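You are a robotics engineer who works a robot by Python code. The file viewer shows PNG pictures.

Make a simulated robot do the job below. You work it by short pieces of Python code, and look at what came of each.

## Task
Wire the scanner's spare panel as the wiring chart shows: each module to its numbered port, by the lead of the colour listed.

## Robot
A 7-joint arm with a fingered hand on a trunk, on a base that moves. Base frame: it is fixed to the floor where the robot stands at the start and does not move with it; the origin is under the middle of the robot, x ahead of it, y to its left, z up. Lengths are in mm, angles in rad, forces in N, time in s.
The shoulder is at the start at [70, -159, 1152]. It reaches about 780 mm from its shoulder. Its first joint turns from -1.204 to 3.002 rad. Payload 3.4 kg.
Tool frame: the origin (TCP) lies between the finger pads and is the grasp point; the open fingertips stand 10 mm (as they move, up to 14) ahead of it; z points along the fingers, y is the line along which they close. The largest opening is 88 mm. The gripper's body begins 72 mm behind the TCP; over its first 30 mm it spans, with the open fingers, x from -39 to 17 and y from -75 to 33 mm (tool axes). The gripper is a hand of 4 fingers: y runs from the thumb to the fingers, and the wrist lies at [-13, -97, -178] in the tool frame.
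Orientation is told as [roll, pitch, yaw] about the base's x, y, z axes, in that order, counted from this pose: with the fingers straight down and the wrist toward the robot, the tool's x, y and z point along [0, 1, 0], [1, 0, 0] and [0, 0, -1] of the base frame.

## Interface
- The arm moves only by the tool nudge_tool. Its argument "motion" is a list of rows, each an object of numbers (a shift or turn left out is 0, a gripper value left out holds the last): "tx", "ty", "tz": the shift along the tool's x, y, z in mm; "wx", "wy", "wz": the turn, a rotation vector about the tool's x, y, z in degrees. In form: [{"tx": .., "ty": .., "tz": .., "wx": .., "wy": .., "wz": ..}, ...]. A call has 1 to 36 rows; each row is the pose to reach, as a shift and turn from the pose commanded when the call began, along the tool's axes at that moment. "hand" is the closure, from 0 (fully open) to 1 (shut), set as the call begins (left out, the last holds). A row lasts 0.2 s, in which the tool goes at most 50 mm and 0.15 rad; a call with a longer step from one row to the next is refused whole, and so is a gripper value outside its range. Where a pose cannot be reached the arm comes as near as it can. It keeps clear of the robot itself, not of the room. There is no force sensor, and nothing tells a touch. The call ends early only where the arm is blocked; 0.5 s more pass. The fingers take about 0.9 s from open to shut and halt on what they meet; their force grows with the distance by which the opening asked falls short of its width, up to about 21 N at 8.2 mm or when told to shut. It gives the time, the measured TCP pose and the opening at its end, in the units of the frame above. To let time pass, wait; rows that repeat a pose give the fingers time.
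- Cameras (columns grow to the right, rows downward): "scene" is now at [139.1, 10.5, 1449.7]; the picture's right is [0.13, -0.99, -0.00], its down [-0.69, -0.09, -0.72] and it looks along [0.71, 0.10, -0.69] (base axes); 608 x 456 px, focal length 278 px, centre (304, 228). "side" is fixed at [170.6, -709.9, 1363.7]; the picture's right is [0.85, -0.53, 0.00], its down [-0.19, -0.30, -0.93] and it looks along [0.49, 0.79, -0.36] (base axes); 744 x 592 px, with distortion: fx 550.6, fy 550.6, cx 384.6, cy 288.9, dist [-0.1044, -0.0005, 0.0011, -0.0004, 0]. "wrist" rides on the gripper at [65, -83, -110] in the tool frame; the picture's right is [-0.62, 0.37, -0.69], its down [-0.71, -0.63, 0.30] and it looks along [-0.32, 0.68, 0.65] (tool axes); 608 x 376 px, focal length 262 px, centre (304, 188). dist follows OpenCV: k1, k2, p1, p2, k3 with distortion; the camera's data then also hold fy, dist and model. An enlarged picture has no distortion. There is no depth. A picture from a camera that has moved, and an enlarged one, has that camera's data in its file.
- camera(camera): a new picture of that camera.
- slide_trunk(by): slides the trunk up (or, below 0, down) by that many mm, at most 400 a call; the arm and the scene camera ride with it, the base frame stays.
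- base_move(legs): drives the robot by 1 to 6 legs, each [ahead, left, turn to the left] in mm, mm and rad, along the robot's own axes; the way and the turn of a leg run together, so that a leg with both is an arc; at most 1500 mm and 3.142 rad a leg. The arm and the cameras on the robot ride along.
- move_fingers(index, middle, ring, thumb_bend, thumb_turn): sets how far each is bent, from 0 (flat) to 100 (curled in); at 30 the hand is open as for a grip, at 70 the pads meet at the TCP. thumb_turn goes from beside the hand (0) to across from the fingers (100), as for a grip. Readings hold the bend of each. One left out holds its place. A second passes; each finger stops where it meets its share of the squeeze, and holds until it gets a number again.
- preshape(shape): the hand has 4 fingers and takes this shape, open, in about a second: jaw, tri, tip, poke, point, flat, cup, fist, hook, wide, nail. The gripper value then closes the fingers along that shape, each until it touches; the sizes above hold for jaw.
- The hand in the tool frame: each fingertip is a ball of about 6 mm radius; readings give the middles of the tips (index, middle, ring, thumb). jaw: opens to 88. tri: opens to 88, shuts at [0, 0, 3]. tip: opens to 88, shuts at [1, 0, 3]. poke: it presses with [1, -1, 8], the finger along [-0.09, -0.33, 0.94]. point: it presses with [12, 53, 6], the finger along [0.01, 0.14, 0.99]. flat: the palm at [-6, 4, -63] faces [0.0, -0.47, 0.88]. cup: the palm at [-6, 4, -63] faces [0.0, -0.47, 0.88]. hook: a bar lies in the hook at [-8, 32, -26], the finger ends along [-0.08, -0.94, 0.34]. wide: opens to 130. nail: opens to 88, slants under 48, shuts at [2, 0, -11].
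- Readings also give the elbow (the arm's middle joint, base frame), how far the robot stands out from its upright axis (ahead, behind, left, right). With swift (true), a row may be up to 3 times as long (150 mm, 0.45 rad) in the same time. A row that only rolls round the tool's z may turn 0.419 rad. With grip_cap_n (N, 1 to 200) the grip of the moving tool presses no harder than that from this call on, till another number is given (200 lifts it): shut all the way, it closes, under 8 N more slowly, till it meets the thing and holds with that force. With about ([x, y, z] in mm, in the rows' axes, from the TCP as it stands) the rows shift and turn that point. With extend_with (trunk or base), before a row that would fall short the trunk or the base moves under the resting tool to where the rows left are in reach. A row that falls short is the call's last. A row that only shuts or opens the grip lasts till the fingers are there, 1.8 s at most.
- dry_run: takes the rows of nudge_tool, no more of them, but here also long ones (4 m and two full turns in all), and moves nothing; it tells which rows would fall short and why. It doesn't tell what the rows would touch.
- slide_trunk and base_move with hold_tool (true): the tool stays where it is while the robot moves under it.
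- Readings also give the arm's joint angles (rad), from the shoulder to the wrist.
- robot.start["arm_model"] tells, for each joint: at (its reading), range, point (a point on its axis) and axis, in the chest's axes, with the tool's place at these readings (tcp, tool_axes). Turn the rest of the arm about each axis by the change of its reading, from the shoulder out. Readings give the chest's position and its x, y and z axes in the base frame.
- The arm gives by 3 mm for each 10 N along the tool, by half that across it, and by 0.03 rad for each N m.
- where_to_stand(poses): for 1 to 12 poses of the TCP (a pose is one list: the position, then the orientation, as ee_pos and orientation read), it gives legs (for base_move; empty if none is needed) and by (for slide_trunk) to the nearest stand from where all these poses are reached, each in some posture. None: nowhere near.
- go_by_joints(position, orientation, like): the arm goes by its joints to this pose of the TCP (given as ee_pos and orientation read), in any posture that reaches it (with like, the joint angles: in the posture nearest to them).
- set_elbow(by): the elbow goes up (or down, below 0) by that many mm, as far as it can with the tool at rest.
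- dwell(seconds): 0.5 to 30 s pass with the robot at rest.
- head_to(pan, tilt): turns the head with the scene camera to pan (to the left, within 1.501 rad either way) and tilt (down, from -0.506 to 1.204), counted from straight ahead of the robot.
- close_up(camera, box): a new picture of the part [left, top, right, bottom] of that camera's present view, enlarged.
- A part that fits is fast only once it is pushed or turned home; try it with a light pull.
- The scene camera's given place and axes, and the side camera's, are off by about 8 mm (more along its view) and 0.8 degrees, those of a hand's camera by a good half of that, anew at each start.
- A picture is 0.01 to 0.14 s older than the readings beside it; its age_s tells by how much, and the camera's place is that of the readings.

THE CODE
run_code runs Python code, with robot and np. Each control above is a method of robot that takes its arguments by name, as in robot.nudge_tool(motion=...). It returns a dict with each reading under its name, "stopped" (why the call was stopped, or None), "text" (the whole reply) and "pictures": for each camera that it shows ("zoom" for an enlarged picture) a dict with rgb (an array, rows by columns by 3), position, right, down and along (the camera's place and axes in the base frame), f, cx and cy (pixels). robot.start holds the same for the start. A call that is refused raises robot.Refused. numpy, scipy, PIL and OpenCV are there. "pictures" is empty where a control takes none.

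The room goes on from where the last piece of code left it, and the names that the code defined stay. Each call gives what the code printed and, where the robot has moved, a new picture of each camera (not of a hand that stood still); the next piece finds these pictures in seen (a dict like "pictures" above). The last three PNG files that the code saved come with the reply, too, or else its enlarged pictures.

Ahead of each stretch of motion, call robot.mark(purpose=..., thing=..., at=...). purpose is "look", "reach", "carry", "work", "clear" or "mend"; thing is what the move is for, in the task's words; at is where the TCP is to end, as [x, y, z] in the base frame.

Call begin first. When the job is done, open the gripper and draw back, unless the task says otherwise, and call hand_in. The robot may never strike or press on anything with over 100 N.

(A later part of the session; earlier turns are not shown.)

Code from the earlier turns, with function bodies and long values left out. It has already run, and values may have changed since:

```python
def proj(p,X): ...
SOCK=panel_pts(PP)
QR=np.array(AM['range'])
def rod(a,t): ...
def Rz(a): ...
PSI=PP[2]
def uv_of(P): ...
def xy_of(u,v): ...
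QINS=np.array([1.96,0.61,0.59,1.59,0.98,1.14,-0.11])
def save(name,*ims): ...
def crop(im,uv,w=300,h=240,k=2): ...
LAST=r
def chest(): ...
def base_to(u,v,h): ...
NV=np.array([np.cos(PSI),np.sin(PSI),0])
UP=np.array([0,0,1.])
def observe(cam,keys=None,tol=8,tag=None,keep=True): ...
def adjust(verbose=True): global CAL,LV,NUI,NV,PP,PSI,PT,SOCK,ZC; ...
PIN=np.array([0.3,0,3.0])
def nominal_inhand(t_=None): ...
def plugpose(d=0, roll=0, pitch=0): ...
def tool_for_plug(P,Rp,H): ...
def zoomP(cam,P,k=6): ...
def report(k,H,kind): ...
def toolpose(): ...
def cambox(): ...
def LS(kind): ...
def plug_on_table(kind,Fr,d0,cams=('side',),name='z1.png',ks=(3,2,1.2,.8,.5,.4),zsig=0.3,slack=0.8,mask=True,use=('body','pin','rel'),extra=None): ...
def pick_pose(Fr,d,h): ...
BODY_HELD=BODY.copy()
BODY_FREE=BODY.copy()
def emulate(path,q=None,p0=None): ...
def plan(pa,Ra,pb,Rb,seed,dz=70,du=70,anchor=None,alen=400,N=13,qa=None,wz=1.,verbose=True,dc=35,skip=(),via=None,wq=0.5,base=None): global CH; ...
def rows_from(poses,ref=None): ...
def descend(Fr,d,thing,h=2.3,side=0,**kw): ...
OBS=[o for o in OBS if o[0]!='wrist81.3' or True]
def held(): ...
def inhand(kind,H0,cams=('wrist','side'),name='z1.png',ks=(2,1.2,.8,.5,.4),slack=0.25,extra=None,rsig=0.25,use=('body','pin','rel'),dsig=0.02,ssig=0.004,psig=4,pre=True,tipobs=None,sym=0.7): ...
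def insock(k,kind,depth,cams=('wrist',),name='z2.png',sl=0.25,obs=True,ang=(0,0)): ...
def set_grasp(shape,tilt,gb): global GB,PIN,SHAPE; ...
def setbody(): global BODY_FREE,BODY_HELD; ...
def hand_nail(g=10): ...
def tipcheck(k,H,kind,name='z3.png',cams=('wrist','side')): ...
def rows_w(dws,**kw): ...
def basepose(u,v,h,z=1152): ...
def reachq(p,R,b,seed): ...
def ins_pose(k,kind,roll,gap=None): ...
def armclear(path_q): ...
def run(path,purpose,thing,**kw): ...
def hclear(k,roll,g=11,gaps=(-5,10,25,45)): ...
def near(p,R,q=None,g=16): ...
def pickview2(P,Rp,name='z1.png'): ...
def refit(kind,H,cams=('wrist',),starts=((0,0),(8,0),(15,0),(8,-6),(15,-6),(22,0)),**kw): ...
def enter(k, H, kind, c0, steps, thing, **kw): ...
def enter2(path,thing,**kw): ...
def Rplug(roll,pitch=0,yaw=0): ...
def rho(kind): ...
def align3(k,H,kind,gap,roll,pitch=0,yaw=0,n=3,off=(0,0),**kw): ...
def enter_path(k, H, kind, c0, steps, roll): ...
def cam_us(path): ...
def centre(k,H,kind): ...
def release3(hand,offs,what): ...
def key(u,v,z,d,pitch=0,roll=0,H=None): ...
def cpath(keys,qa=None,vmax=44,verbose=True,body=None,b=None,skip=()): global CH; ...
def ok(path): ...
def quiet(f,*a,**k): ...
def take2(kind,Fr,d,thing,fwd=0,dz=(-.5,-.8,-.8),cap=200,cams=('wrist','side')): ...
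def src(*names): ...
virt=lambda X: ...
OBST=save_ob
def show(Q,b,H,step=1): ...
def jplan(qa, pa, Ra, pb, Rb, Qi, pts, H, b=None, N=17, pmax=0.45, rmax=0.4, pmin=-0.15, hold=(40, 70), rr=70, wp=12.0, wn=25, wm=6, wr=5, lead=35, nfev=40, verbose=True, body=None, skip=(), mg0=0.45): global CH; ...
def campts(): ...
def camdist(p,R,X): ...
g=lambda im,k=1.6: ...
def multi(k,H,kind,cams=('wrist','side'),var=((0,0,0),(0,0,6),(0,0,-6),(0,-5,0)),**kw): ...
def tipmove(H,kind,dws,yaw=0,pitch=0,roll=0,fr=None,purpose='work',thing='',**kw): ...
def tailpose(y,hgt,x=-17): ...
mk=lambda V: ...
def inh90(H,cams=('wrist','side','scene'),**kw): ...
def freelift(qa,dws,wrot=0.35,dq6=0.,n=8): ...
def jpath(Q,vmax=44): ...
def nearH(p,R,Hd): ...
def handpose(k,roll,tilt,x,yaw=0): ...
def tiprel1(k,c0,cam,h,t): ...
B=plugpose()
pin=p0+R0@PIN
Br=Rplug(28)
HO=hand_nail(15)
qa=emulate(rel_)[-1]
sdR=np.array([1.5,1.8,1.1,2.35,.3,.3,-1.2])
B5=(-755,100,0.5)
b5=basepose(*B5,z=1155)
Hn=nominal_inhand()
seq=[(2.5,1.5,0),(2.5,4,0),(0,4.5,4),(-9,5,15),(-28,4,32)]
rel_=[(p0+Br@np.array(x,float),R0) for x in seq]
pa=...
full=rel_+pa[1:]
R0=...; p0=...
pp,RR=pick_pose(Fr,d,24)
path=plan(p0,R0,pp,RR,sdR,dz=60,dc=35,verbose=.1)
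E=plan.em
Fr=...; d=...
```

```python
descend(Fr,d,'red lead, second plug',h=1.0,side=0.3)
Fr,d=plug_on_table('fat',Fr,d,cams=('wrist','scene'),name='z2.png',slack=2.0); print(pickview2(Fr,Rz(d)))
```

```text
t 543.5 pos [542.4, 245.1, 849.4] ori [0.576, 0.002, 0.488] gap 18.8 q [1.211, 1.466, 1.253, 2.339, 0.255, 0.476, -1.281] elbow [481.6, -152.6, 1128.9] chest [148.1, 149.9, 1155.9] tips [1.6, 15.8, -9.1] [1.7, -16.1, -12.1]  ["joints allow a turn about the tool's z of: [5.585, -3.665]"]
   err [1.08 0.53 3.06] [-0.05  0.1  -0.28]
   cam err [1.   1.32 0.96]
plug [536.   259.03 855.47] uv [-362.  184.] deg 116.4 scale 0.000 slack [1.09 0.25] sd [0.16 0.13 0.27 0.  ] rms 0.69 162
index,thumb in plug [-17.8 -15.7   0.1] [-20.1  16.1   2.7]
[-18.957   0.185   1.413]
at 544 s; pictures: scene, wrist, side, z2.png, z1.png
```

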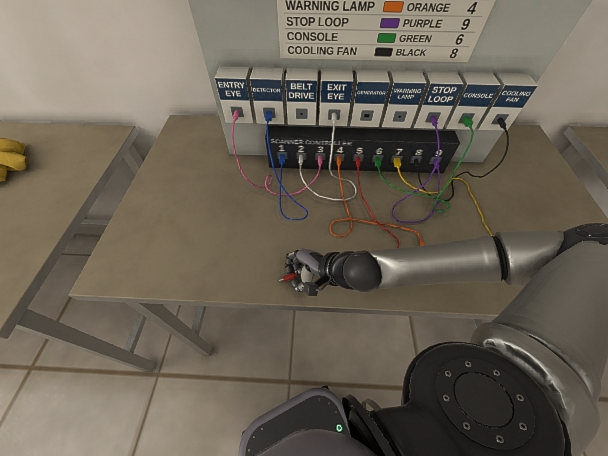

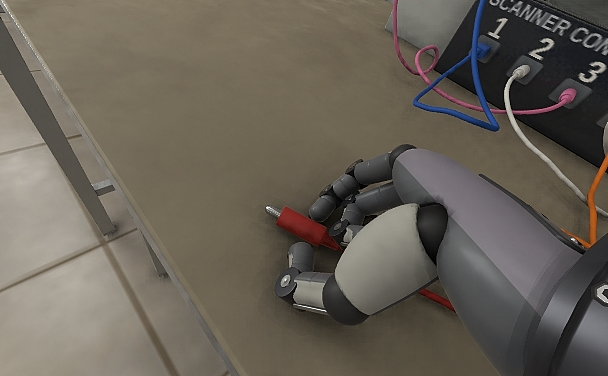

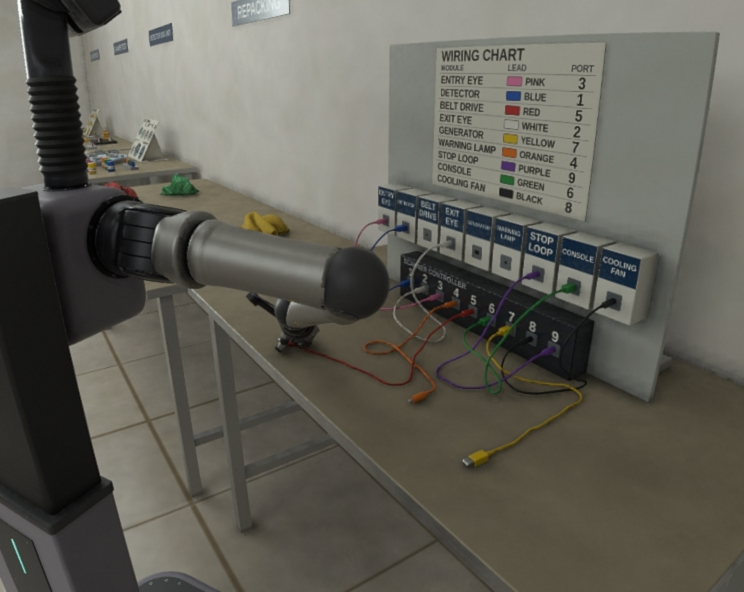

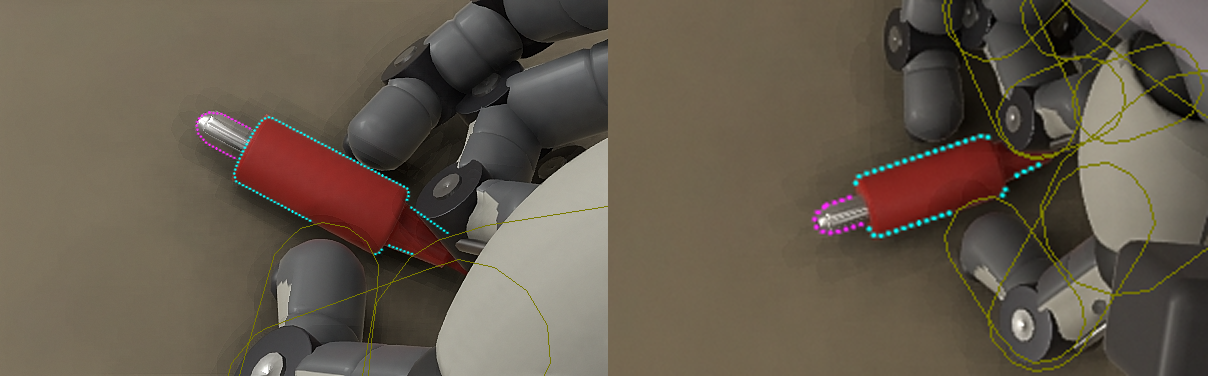

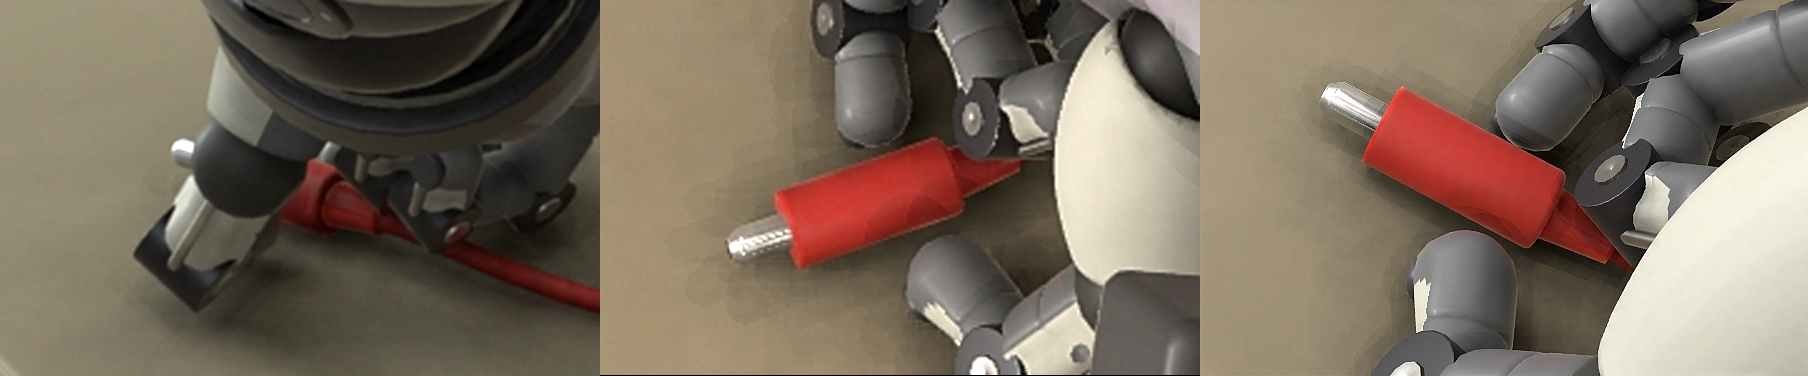

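```python
H=take2('fat',Fr,d,'red lead, second plug',fwd=0.3,dz=(-0.3,-0.3,0.0),cap=8,cams=('wrist','scene')); print(held())
BODY=BODY_HELD; p0,R0=toolpose(); u0,v0=uv_of(p0+R0@PIN); red=OBST.pop('red')
for ro in (0,10,20,30): print(ro,hclear('M2',ro),[ (round(x[0],2),x[1].round(2)) for x in [reachq(*ins_pose('M2','fat',ro),chest(),QINS)]])
Hc=(H[0]+[.5,0,-1],H[1]@rod(np.array([0,1.,0]),np.radians(-4))); Rp=Rplug(15); p1,R1=tool_for_plug(SOCK['M2']-NV*19-Rp[:,0]*LS('fat'),Rp,Hc)
kk=[(p0,R0),key(u0+10,v0,895,113,2,0,H),key(-275,165,1015,92,14,2,H),key(-190,140,1150,55,20,8,H),key(-120,152,1120,18,8,13,H),(p1,R1)]
path=cpath(kk); show(cpath.em,chest(),H,3); print(cam_us(path[-8:]))
```

```text
t 545.4 pos [541.9, 245.2, 849.0] ori [0.576, 0.002, 0.488] gap 7.2 q [1.21, 1.464, 1.253, 2.339, 0.251, 0.478, -1.278] elbow [481.6, -152.6, 1128.9] chest [148.0, 149.8, 1155.9] tips [2.1, 7.1, -11.6] [1.8, -11.4, -11.8]  ["joints allow a turn about the tool's z of: [5.585, -3.665]"]
   err [-0.32 -1.    1.9 ] [-0.09  0.06  0.12]
inhand [16.8  -4.88 -0.16] roll,pitch,yaw [0.  1.6 1.8] index,thumb in plug [-19.  -11.4   1.1] [-18.7   7.1   1.1] slack [0.5  0.06] sd [0.22 0.32 0.44] [0.6 0.6 0.4] rms 0.70 153 dims [25.98  5.84  9.38  2.67]
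True
0 {} [(np.float64(0.45), array([ 1.77,  0.19,  0.76,  0.48,  1.51,  1.48, -0.62]))]
10 {'plugs': (28, -5, (2, 38, -32)), 'white': (28, 25, (2, 38, -32))} [(np.float64(0.6), array([ 1.85,  0.32,  0.8 ,  0.68,  1.56,  1.41, -0.51]))]
20 {'plugs': (25, -5, (2, 38, -32)), 'white': (24, 25, (2, 38, -32))} [(np.float64(0.68), array([ 1.89,  0.44,  0.89,  0.81,  1.57,  1.33, -0.44]))]
30 {'plugs': (24, -5, (2, 38, -32)), 'white': (24, 25, (2, 38, -32))} [(np.float64(0.75), array([ 1.91,  0.56,  0.98,  0.92,  1.58,  1.25, -0.4 ]))]
rows 19 q end [ 1.61  0.58  1.62  1.01  0.96  1.74 -0.44] margins [1.19 0.95 0.83 0.09 1.91 0.19 1.67] sv 0.16 max dq 0.23 min lead,z,u [36.  9. 12.]
    [(-352, 166, 867, 96), (-326, 167, 932, 112), (-281, 165, 1004, 141), (-238, 155, 1076, 148), (-202, 142, 1134, 152), (-174, 139, 1159, 155), (-148, 145, 1150, 137), (-111, 153, 1109, 90), (-64, 155, 1052, 39), (-46, 155, 1030, 36)]
arm clear of leads [129. 175. 224. 251. 241. 156.  96.] min 96 of panel min 72
   [-354.  171.] 858.0 d 115 pitch 0 roll 0 [ 1.23  1.48  1.26  2.35  0.29  0.47 -1.28] elbow [-447. -226.] 1131.0 wrist [-399.   32.] 998.0 sv 0.17
   [-305.  174.] 960.0 d 101 pitch 9 roll 0 [ 1.41  1.61  1.42  2.42  0.67  0.55 -1.27] elbow [-469. -243.] 1149.0 wrist [-376.   27.] 1080.0 sv 0.19
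   [-238.  163.] 1069.0 d 78 pitch 18 roll 4 [ 1.6   1.58  1.61  2.38  0.87  0.87 -1.  ] elbow [-461. -238.] 1158.0 wrist [-356.   35.] 1173.0 sv 0.28
   [-184.  147.] 1144.0 d 53 pitch 19 roll 8 [ 1.74  1.37  1.74  2.22  0.92  1.34 -0.74] elbow [-419. -202.] 1175.0 wrist [-339.   70.] 1251.0 sv 0.42
   [-143.  151.] 1142.0 d 29 pitch 13 roll 11 [ 1.77  1.07  1.7   1.96  0.89  1.72 -0.5 ] elbow [-371. -134.] 1191.0 wrist [-302.  141.] 1269.0 sv 0.49
   [-80. 158.] 1068.0 d 9 pitch 2 roll 14 [ 1.67  0.77  1.64  1.43  0.93  1.8  -0.39] elbow [-343.  -52.] 1180.0 wrist [-203.  202.] 1224.0 sv 0.38
   [-43. 158.] 1021.0 d 1 pitch -3 roll 15 [ 1.61  0.58  1.62  1.01  0.96  1.74 -0.44] elbow [-338.    0.] 1166.0 wrist [-141.  217.] 1188.0 sv 0.26
[-214.9 -189.8 -160.  -123.2  -79.7  -47.4  -28.3  -19.9]
at 545 s; pictures: scene, wrist, side, z3.png
```

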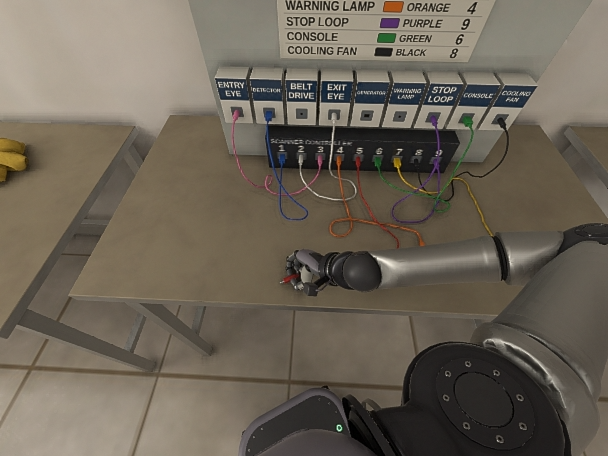

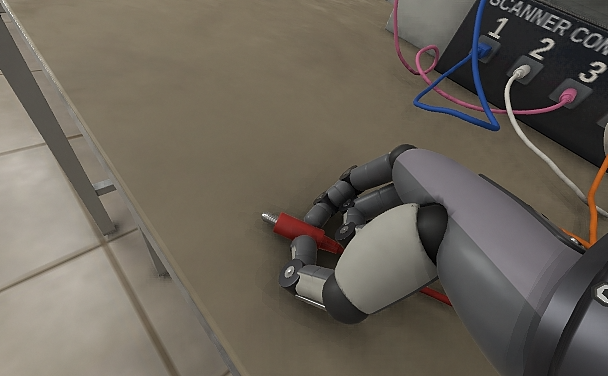

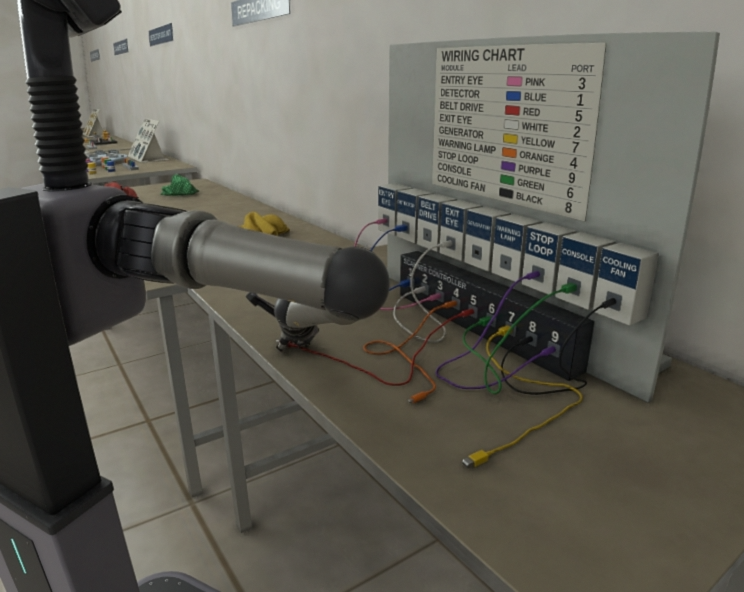

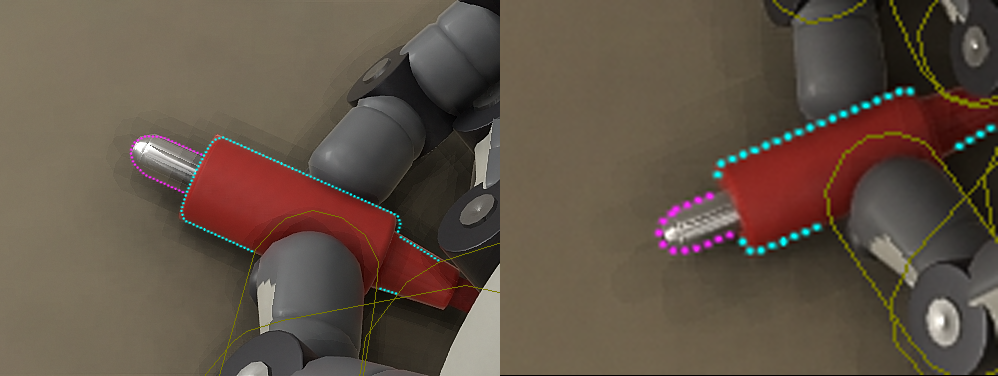

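```python
Rp=Rplug(25); p1,R1=tool_for_plug(SOCK['M2']-NV*19-Rp[:,0]*LS('fat'),Rp,Hc)
kk=[(p0,R0),key(u0+10,v0,895,113,2,0,H),key(-272,165,1015,93,14,3,H),key(-188,140,1148,57,22,12,H),key(-120,152,1118,20,12,21,H),(p1,R1)]
path=[(p0+UP*3,R0)]+cpath(kk,verbose=False)
if ok(path):
    run(path,'carry','red lead plug to BELT DRIVE',grip_cap_n=14); print(held())
    observe('wrist',tol=5); observe('scene',tol=5); adjust(False)
    H=refit('fat',H,cams=('wrist','side'),name='z1.png'); report('M2',H,'fat'); tipcheck('M2',H,'fat',cams=('wrist','side','scene'))
```

```text
rows 19 q end [ 1.6   0.67  1.65  1.1   1.06  1.64 -0.38] margins [1.21 0.96 0.82 0.11 1.81 0.33 1.65] sv 0.16 max dq 0.20 min lead,z,u [38.  9. 12.]
arm clear of leads [129. 174. 217. 243. 228. 158. 107.] min 107 of panel min 72
t 550.8 pos [855.6, 255.6, 1020.2] ori [0.515, 0.437, -1.542] gap 4.9 q [1.592, 0.674, 1.695, 1.105, 1.035, 1.669, -0.393] elbow [571.6, 51.2, 1161.4] chest [148.9, 150.6, 1151.6] tips [4.3, 6.9, -10.2] [2.5, -11.7, -10.3]  ["joints allow a turn about the tool's z of: [1.047, -4.538]"]
   err [ 0.06  0.82 -0.18] [0.15 0.24 0.16]
True
wrist550.8 saw ['P1', 'M2', 'P5']
scene550.8 saw []
(0, 0) inhand [19.16 -3.87 -0.72] roll,pitch,yaw [ -0.  -13.    0.8] index,thumb in plug [-17.4 -10.5   3.8] [-18.8   8.1   3.3] 0.56 87
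(8, 0) inhand [19.23 -4.09 -1.02] roll,pitch,yaw [ -0.1 -14.2   1.7] index,thumb in plug [-17.4 -10.5   3.9] [-18.6   8.2   3.4] 0.56 87
(15, 0) inhand [19.2  -4.06 -1.01] roll,pitch,yaw [ -0.3 -14.3   1.7] index,thumb in plug [-17.4 -10.5   3.9] [-18.6   8.2   3.4] 0.55 88
(8, -6) inhand [19.12 -3.74 -0.52] roll,pitch,yaw [ -1.1 -12.5   0.2] index,thumb in plug [-17.3 -10.6   3.7] [-18.9   8.    3.5] 0.55 87
(15, -6) inhand [19.16 -3.94 -0.83] roll,pitch,yaw [ -1.7 -13.8   1.1] index,thumb in plug [-17.4 -10.5   3.7] [-18.7   8.1   3.7] 0.55 88
(22, 0) inhand [19.31 -4.13 -1.06] roll,pitch,yaw [ -0.3 -13.9   1.4] index,thumb in plug [-17.4 -10.6   3.7] [-18.7   8.    3.2] 0.57 88
inhand [19.29 -4.16 -1.11] roll,pitch,yaw [ -0.3 -14.2   1.6] index,thumb in plug [-17.4 -10.6   3.8] [-18.6   8.1   3.3] slack [-0.03  0.  ] sd [0.27 0.51 0.7 ] [0.6 1.9 1.3] rms 0.54 87 dims [26.06  5.86  9.41  2.69]
tip from socket (in,left,up) [-18.91  -2.45   3.33] face [-28.12  -1.6    1.63] yaw left -5.3 pitch up 10.4 roll 24.5
at 551 s; pictures: scene, wrist, side, z1.png, z3.png
```

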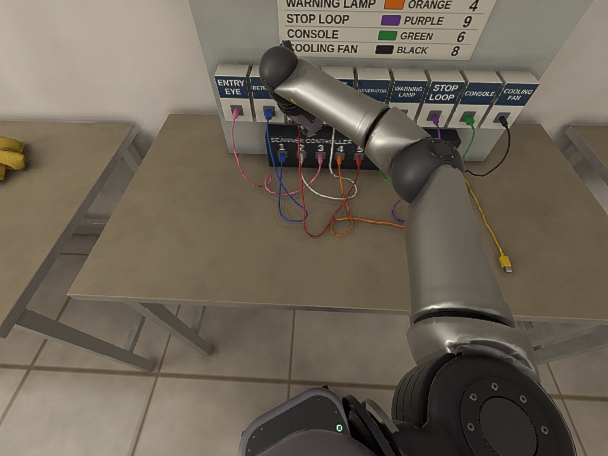

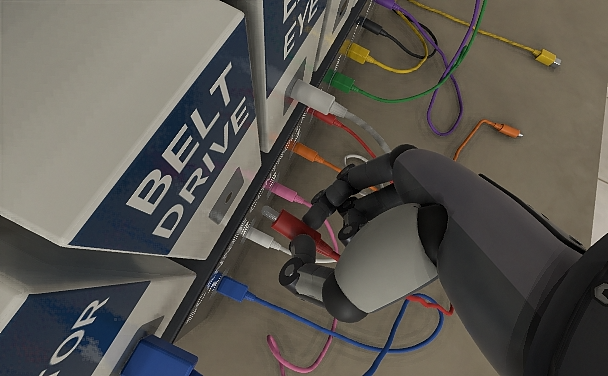

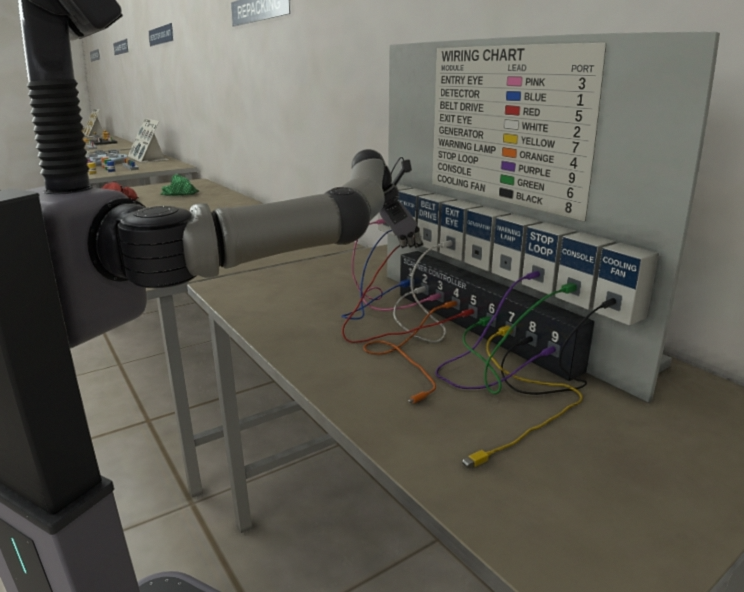

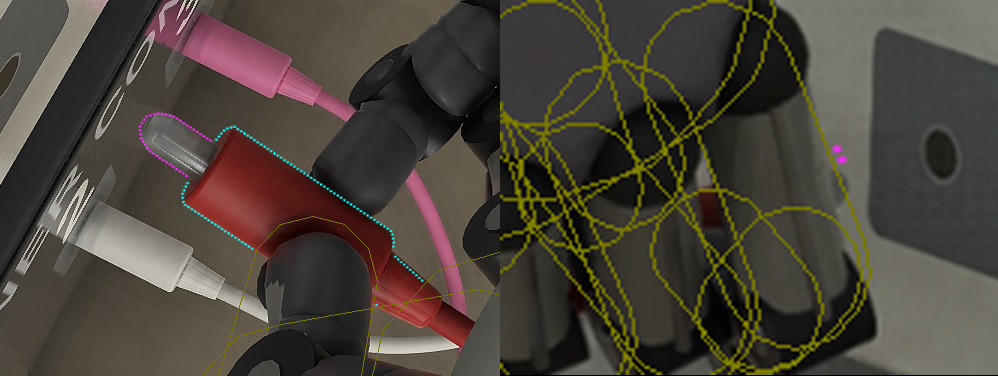

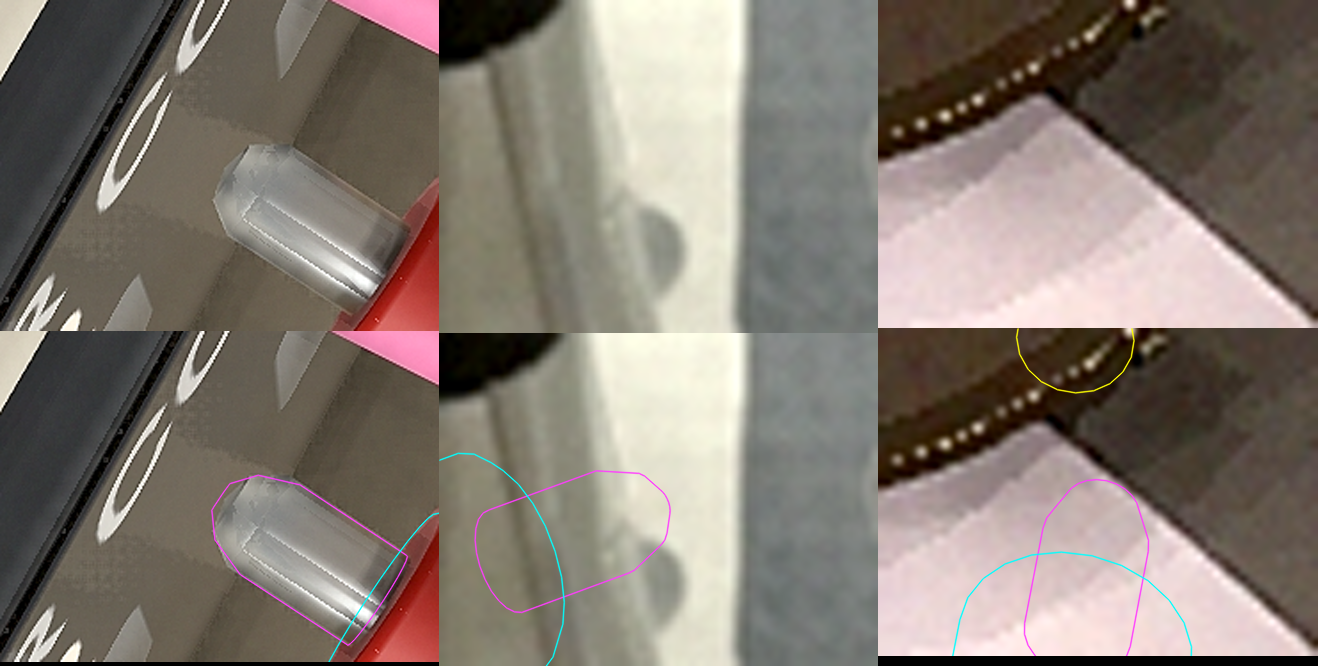

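```python
FREE=['M2','M4','M5']; OBS[:]=[o for o in OBS if not(o[0] in('wrist550.8','scene539.2') and o[1] not in FREE)]; adjust(False)
H=inhand('fat',H,cams=('wrist',),pre=False,ks=(.8,.5,.4),name='z1.png'); tipcheck('M2',H,'fat'); report('M2',H,'fat')
```

```text
inhand [19.23 -3.97 -0.85] roll,pitch,yaw [ -0.3 -13.7   1.3] index,thumb in plug [-17.4 -10.5   3.9] [-18.7   8.2   3.4] slack [] sd [0.26 0.5  0.69] [0.6 1.8 1.3] rms 0.55 83 dims [26.06  5.86  9.41  2.69]
tip from socket (in,left,up) [-18.13  -3.08   0.1 ] face [-27.37  -2.26  -1.49] yaw left -5.1 pitch up 9.7 roll 24.6
at 551 s; pictures: z1.png, z3.png
```

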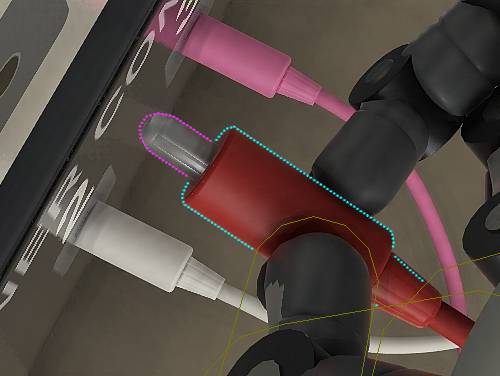

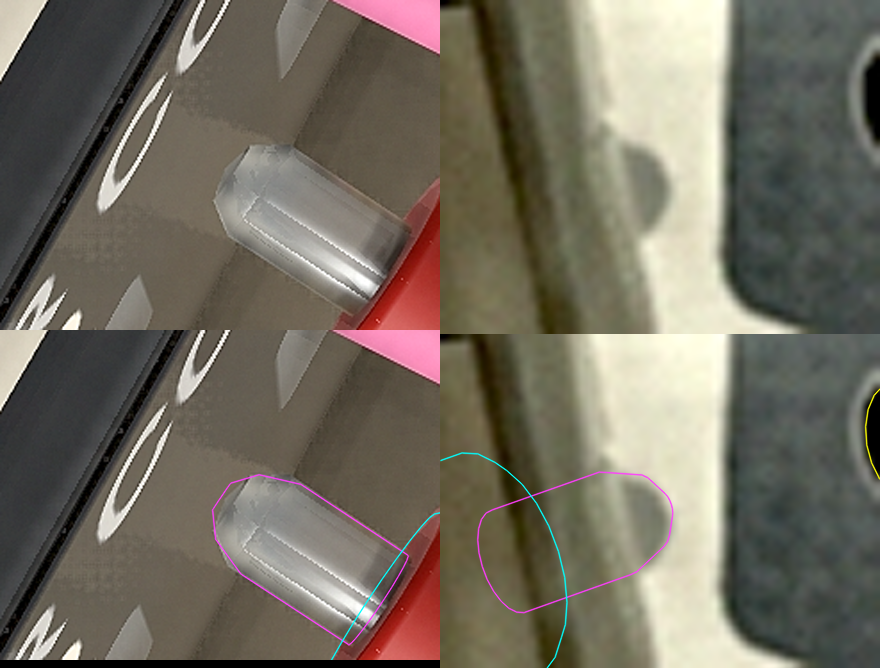

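```python
R1=Rplug(25,3,0)@H[1].T; pp=SOCK['M2']-NV*2.5-R1@(H[0]+H[1][:,0]*LS('fat')); print(reachq(pp,R1,chest(),LAST['joint angles']),near(pp,R1,g=10.5))
cb=(cambox()-toolpose()[0])@toolpose()[1]; X=pp+NV*15+cb@R1.T; print([(int(uv_of(x)[0]),int(x[2])) for x in X])
robot.mark(purpose='carry',thing='red lead plug to BELT DRIVE',at=pp.tolist())
align3('M2',H,'fat',2.5,25,pitch=3,yaw=0,off=(0,.3))
observe('wrist',keys=FREE,tol=5); adjust(False)
H=inhand('fat',H,cams=('wrist',),pre=False,ks=(2,1.2,.7,.5,.4),name='z1.png'); report('M2',H,'fat'); tipcheck('M2',H,'fat'); print(centre('M2',H,'fat').round(2))
```

```text
(np.float64(0.5477031001049557), array([ 1.865,  0.53 ,  1.099,  0.82 ,  1.592,  1.459, -0.597])) {'plugs': (25, (2, 37, -32, 7)), 'white': (23, (2, 37, -32, 7)), 'arm': 106}
[(27, 1175), (28, 1196), (13, 1169), (14, 1190), (5, 1181), (6, 1202), (-8, 1175), (-7, 1196)]
t 551.9 pos [870.0, 257.3, 1023.7] ori [0.382, 0.436, -1.525] gap 4.9 q [1.627, 0.559, 1.705, 0.817, 1.105, 1.66, -0.644] elbow [571.2, 84.4, 1169.7] chest [148.9, 150.7, 1151.6] tips [4.3, 6.9, -10.2] [1.2, -11.6, -10.9]  ["joints allow a turn about the tool's z of: [0.175, -2.269]"]
   err [1.11 1.45 1.42] [-0.19 -0.18  0.41]
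wrist551.9 saw []
inhand [19.22 -3.81 -0.6 ] roll,pitch,yaw [ -0.2 -12.3   0.2] index,thumb in plug [-17.4 -10.6   3.7] [-20.5   7.9   3.3] slack [] sd [0.26 0.48 0.66] [0.6 1.8 1.3] rms 0.59 86 dims [26.08  5.87  9.42  2.7 ]
tip from socket (in,left,up) [-2.81 -1.03  1.48] face [-12.21  -0.8    1.26] yaw left -1.4 pitch up 1.3 roll 24.7
[-5.49 -0.97  1.42]
at 552 s; pictures: scene, wrist, side, z1.png, z3.png
```

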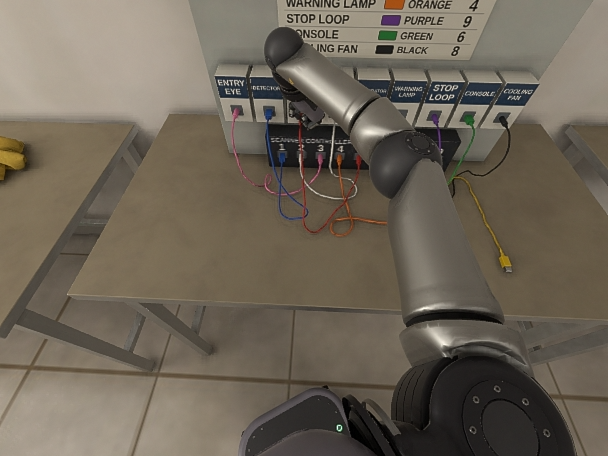

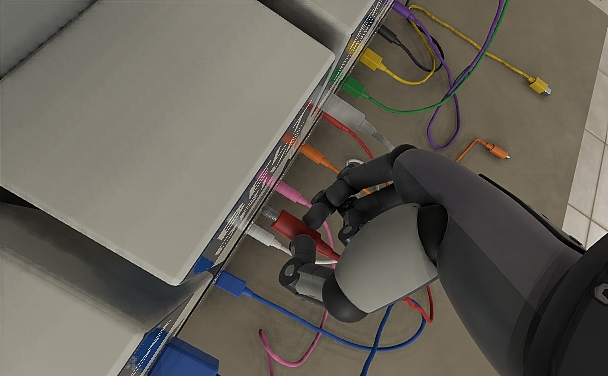

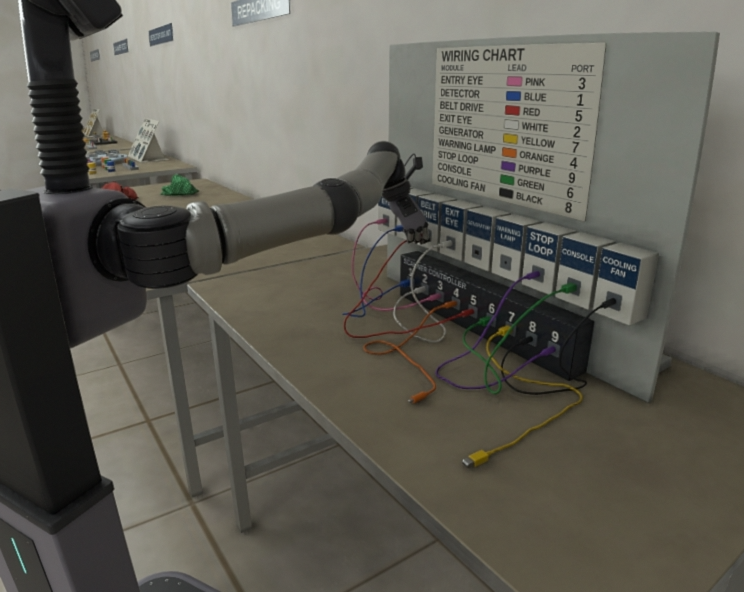

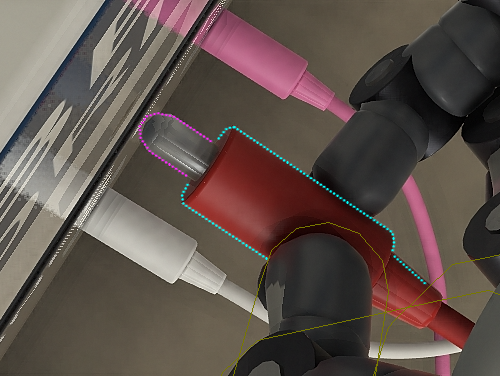

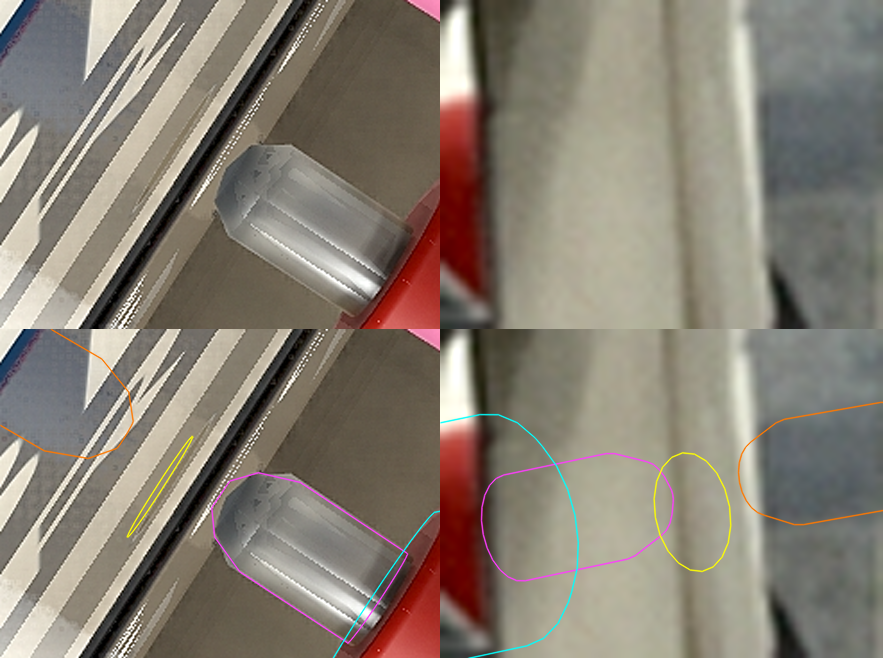

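```python
print(centre('M2',H,'fat'), rho('fat'), LS('fat'))
tipcheck('M2',H,'fat',cams=('wrist','side','scene'))
print({k:v[1] for k,v in tipcheck.v.items()})
```

```text
[-5.49  -0.968  1.417] 2.6782283204651662 9.40555772525628
{'wrist': np.float64(1.7903836640696666), 'side': np.float64(7.640716304835144), 'scene': np.float64(8.12899765452046)}
at 552 s; pictures: z3.png
```

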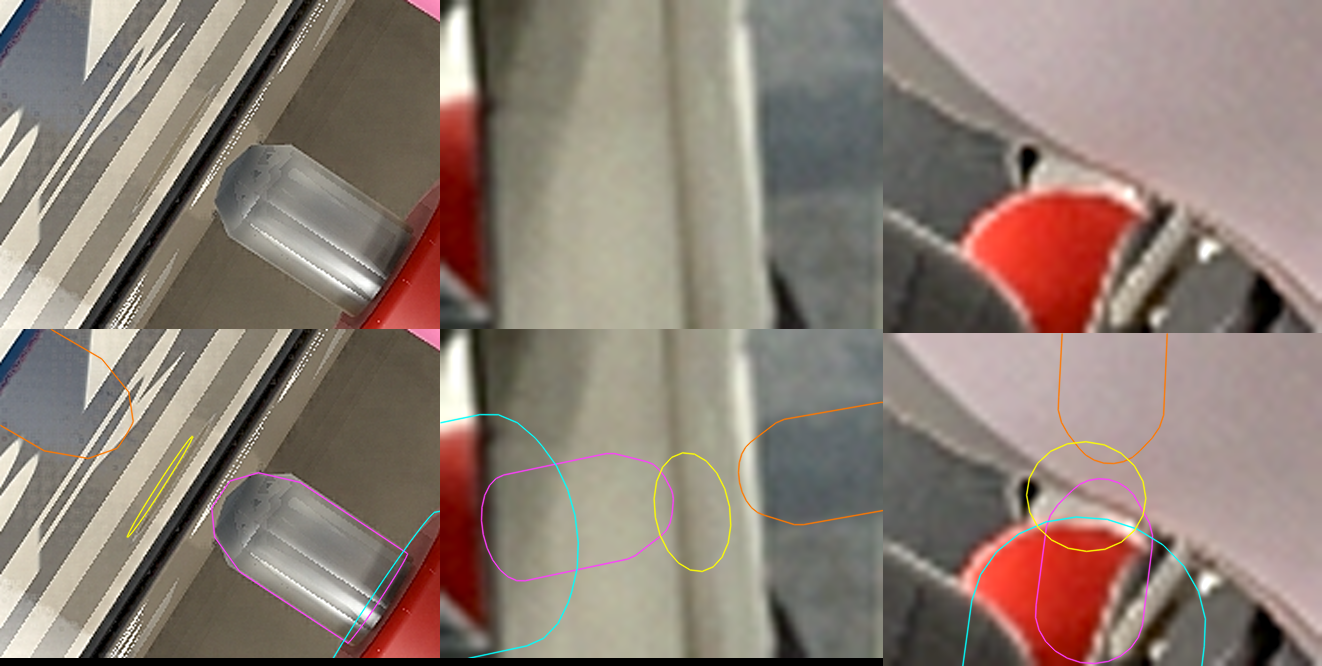

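```python
v=zoomP('wrist',SOCK['M2']-NV*2,6)
from PIL import Image
im=v['rgb']; print(im.shape)
Image.fromarray(im).resize((im.shape[1]*2,im.shape[0]*2),Image.LANCZOS).save('z1.png')
c0=tiprel1('M2',centre('M2',H,'fat'),'wrist',np.array([171,153]),(264,197)); print(c0)
p,R=toolpose(); print(plugpose().T@(v['position']-SOCK['M2']))
```

```text
(376, 608, 3)
ray [ 0.01 -0.16 -0.99] corr [ 0.35  0.59 -0.09]
[-5.139 -0.373  1.324]
[ -7.232  22.163 142.46 ]
at 552 s; pictures: z1.png
```

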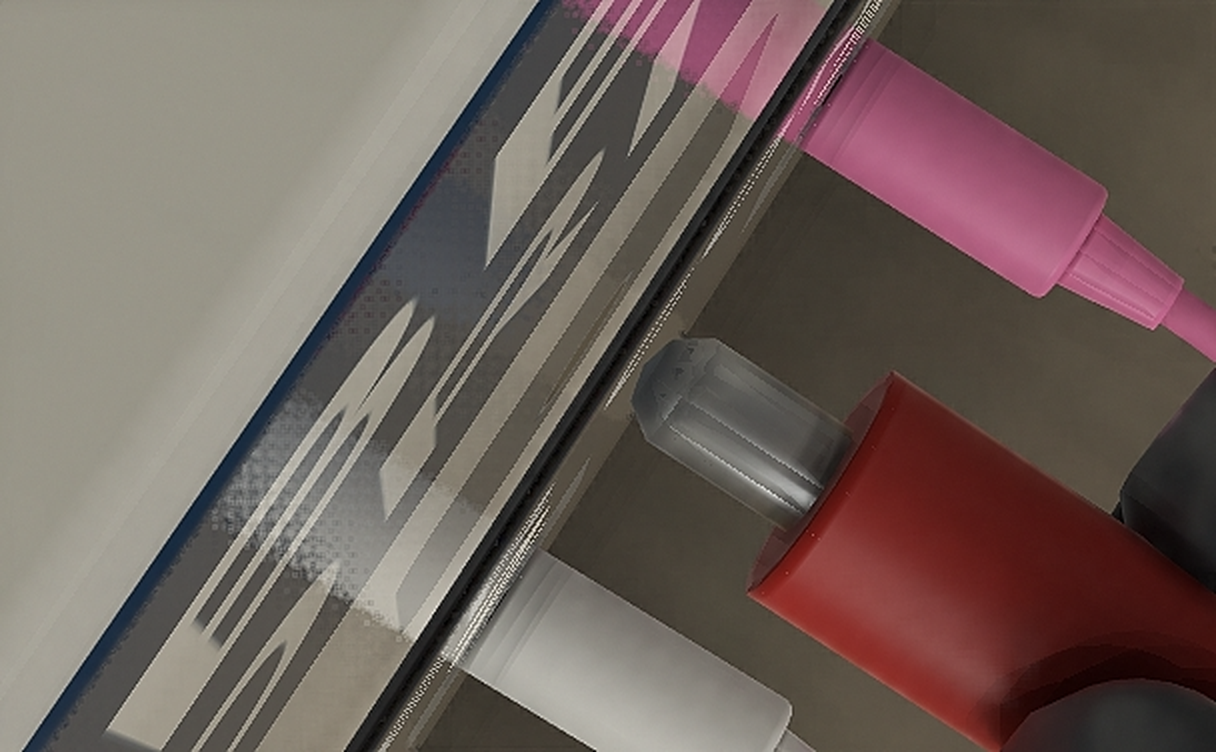

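```python
c0=np.array([-5.14,-0.4,0.95])
path=enter_path('M2',H,'fat',c0,[(-4.2,1,0,0,0),(-2.6,0.7,0,0,0),(-1,0.4,0,0,0),(0.8,0,0,0.1,0),(2.5,0,0,0.2,0),(3.5,0,0,0.3,-.1)],25)
print([ (plugpose().T@(p-toolpose()[0])).round(1) for p,R in path])
enter2(path,'red lead plug into BELT DRIVE')
H2=insock('M2','fat',5.5,cams=('wrist',),sl=.6,obs=False)
```

```text
[array([ 1. ,  0.3, -0.6]), array([ 2.6,  0.1, -0.5]), array([ 4.2, -0.1, -0.5]), array([ 6.1, -0.1, -0.4]), array([ 7.8, -0. , -0.4]), array([ 8.8,  0.1, -0.5])]
t 553.6 pos [877.4, 257.1, 1024.2] ori [0.392, 0.436, -1.515] gap 5.0 q [1.63, 0.525, 1.7, 0.742, 1.101, 1.628, -0.686] elbow [568.4, 90.0, 1169.7] chest [148.0, 149.3, 1151.4] tips [4.3, 6.9, -10.2] [2.3, -10.9, -12.1]  ["joints allow a turn about the tool's z of: [0.175, -2.269]"]
lag [ 1.   0.2 -0.6] camera u 18.6
insock M2 depth 3.41 gap 6.00 pitch up,yaw left [-0.3  0.3] slack [ 0.4  -0.61] rms 0.61 59 index,thumb in plug [-15.9 -11.9  -0.3] [-18.3   3.9   8.1]
at 554 s; pictures: scene, wrist, side, z2.png
```

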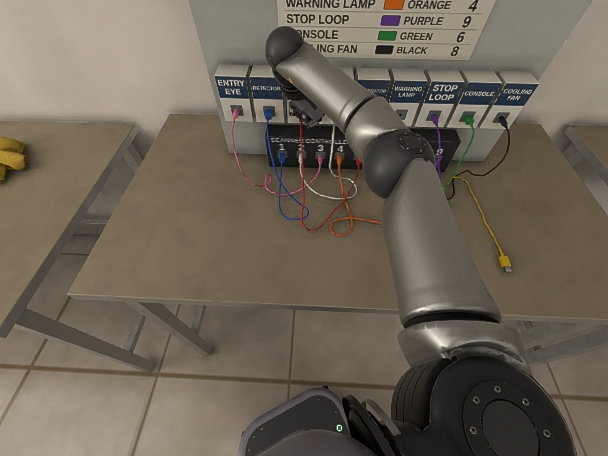

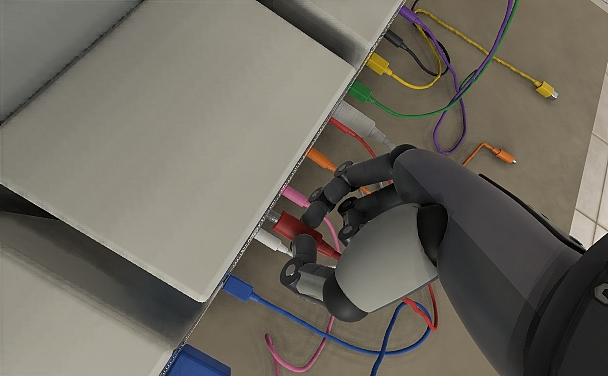

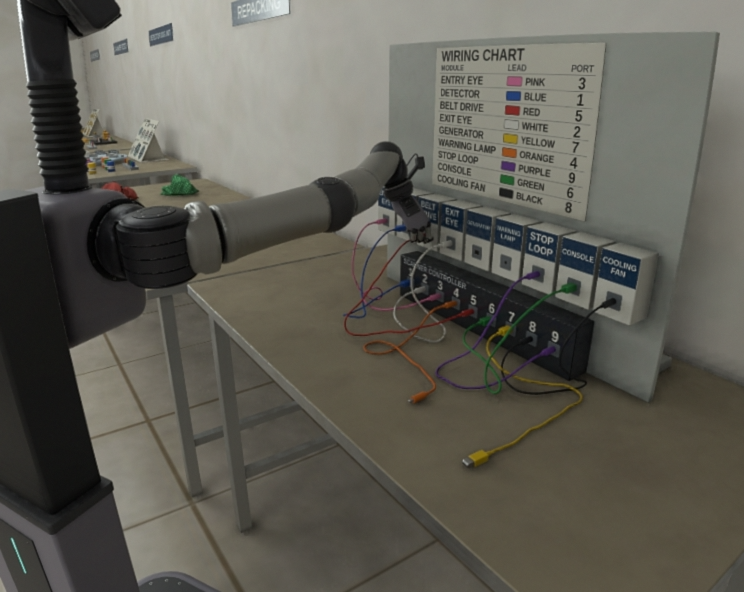

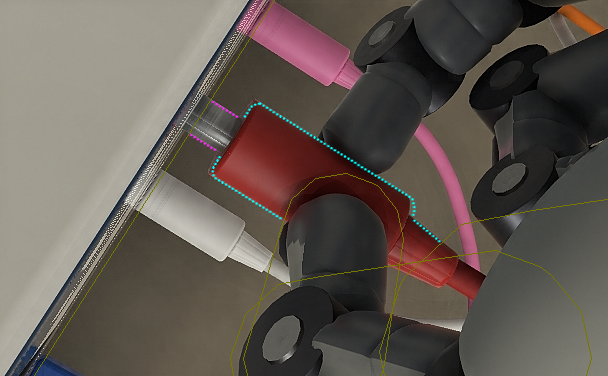

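```python
print(centre('M2',H,'fat'),centre('M2',H2,'fat'))
tips=np.array(LAST['fingertips']); print((H[1].T@(tips[0]-H[0])).round(1),(H[1].T@(tips[3]-H[0])).round(1))
v=zoomP('wrist',SOCK['M2']-NV*5,6); im=v['rgb']
v2=zoomP('side',SOCK['M2']-NV*12,6); v3=zoomP('scene',SOCK['M2']-NV*12,6)
Image.fromarray(im).resize((im.shape[1]*2,im.shape[0]*2),Image.LANCZOS).save('z1.png')
save('z2.png',crop(v2['rgb'],proj(v2,SOCK['M2']-NV*12),220,160,3),crop(v3['rgb'],proj(v3,SOCK['M2']-NV*12),220,160,3))
```

```text
[ 2.407 -1.216  1.622] [ 0.727 -0.004  0.004]
[-17.4 -10.6   3.7] [-19.9   7.2   4.8]
at 554 s; pictures: z1.png, z2.png
```

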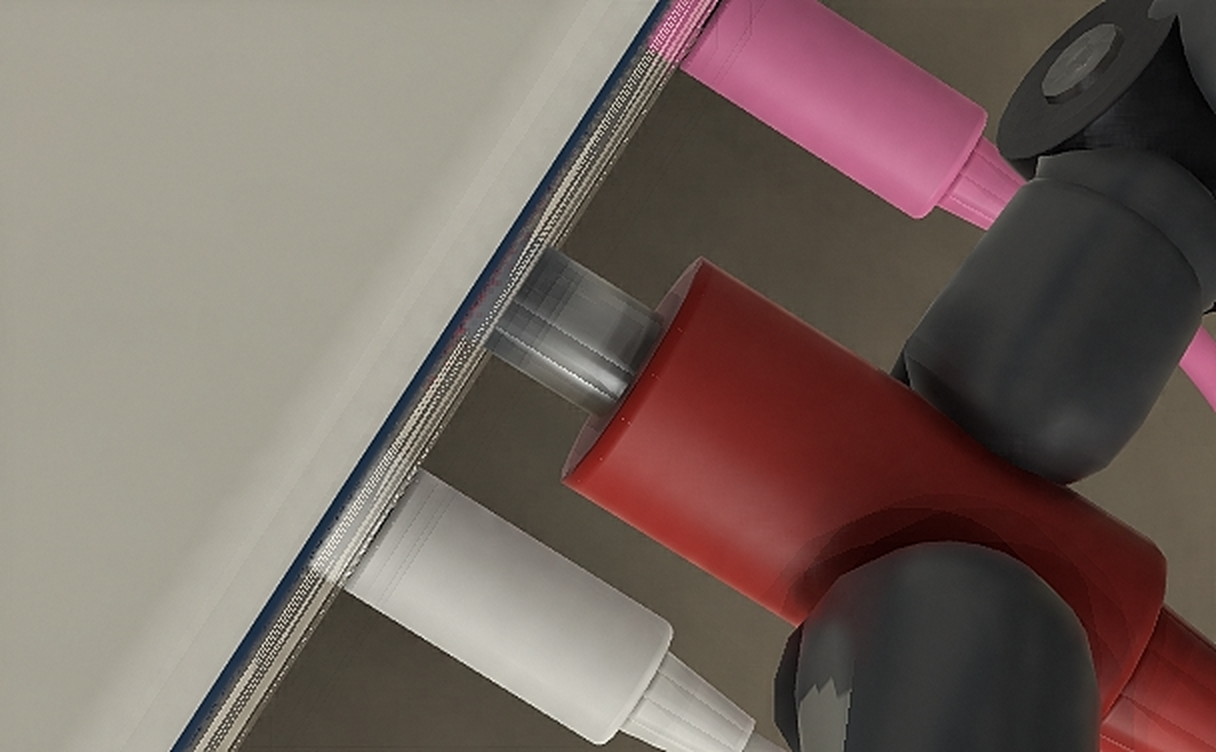

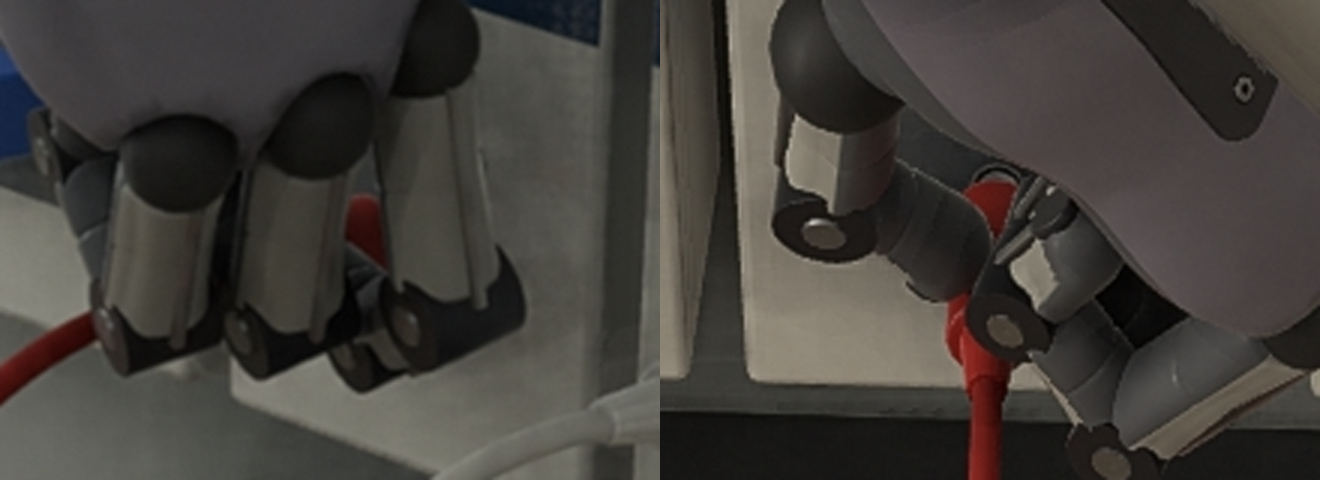

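```python
robot.mark(purpose='work',thing='red lead plug into BELT DRIVE',at=(toolpose()[0]+NV*7).tolist())
rows_w([[1.5,.4,-.4],[3.5,.8,-.7],[5.5,1.1,-.9],[7.5,1.3,-1.0],[8.5,1.4,-1.0]],grip_cap_n=200)
H2=insock('M2','fat',8,cams=('wrist',),sl=.6,obs=False)
v=zoomP('wrist',SOCK['M2']-NV*8,6); im=v['rgb']
Image.fromarray(im).resize((im.shape[1]*2,im.shape[0]*2),Image.LANCZOS).save('z1.png')
```

```text
t 555.3 pos [883.6, 259.5, 1024.8] ori [0.392, 0.436, -1.515] gap 4.1 q [1.635, 0.473, 1.696, 0.634, 1.1, 1.602, -0.735] elbow [565.3, 105.0, 1172.9] chest [146.8, 150.8, 1151.5] tips [2.9, 7.8, -8.8] [0.7, -10.7, -12.4]  ["joints allow a turn about the tool's z of: [0.0, -2.094]"]
went [ 6.13  1.87 -0.79] lag [ 3.4 -0.3 -0.8] camera u 24.8
insock M2 depth 8.27 gap 1.14 pitch up,yaw left [ 1.5 -1.4] slack [-0.2   0.29] rms 0.70 29 index,thumb in plug [-15.1 -10.6  -2.6] [-18.6   5.1   7.5]
at 555 s; pictures: scene, wrist, side, z2.png, z1.png
```

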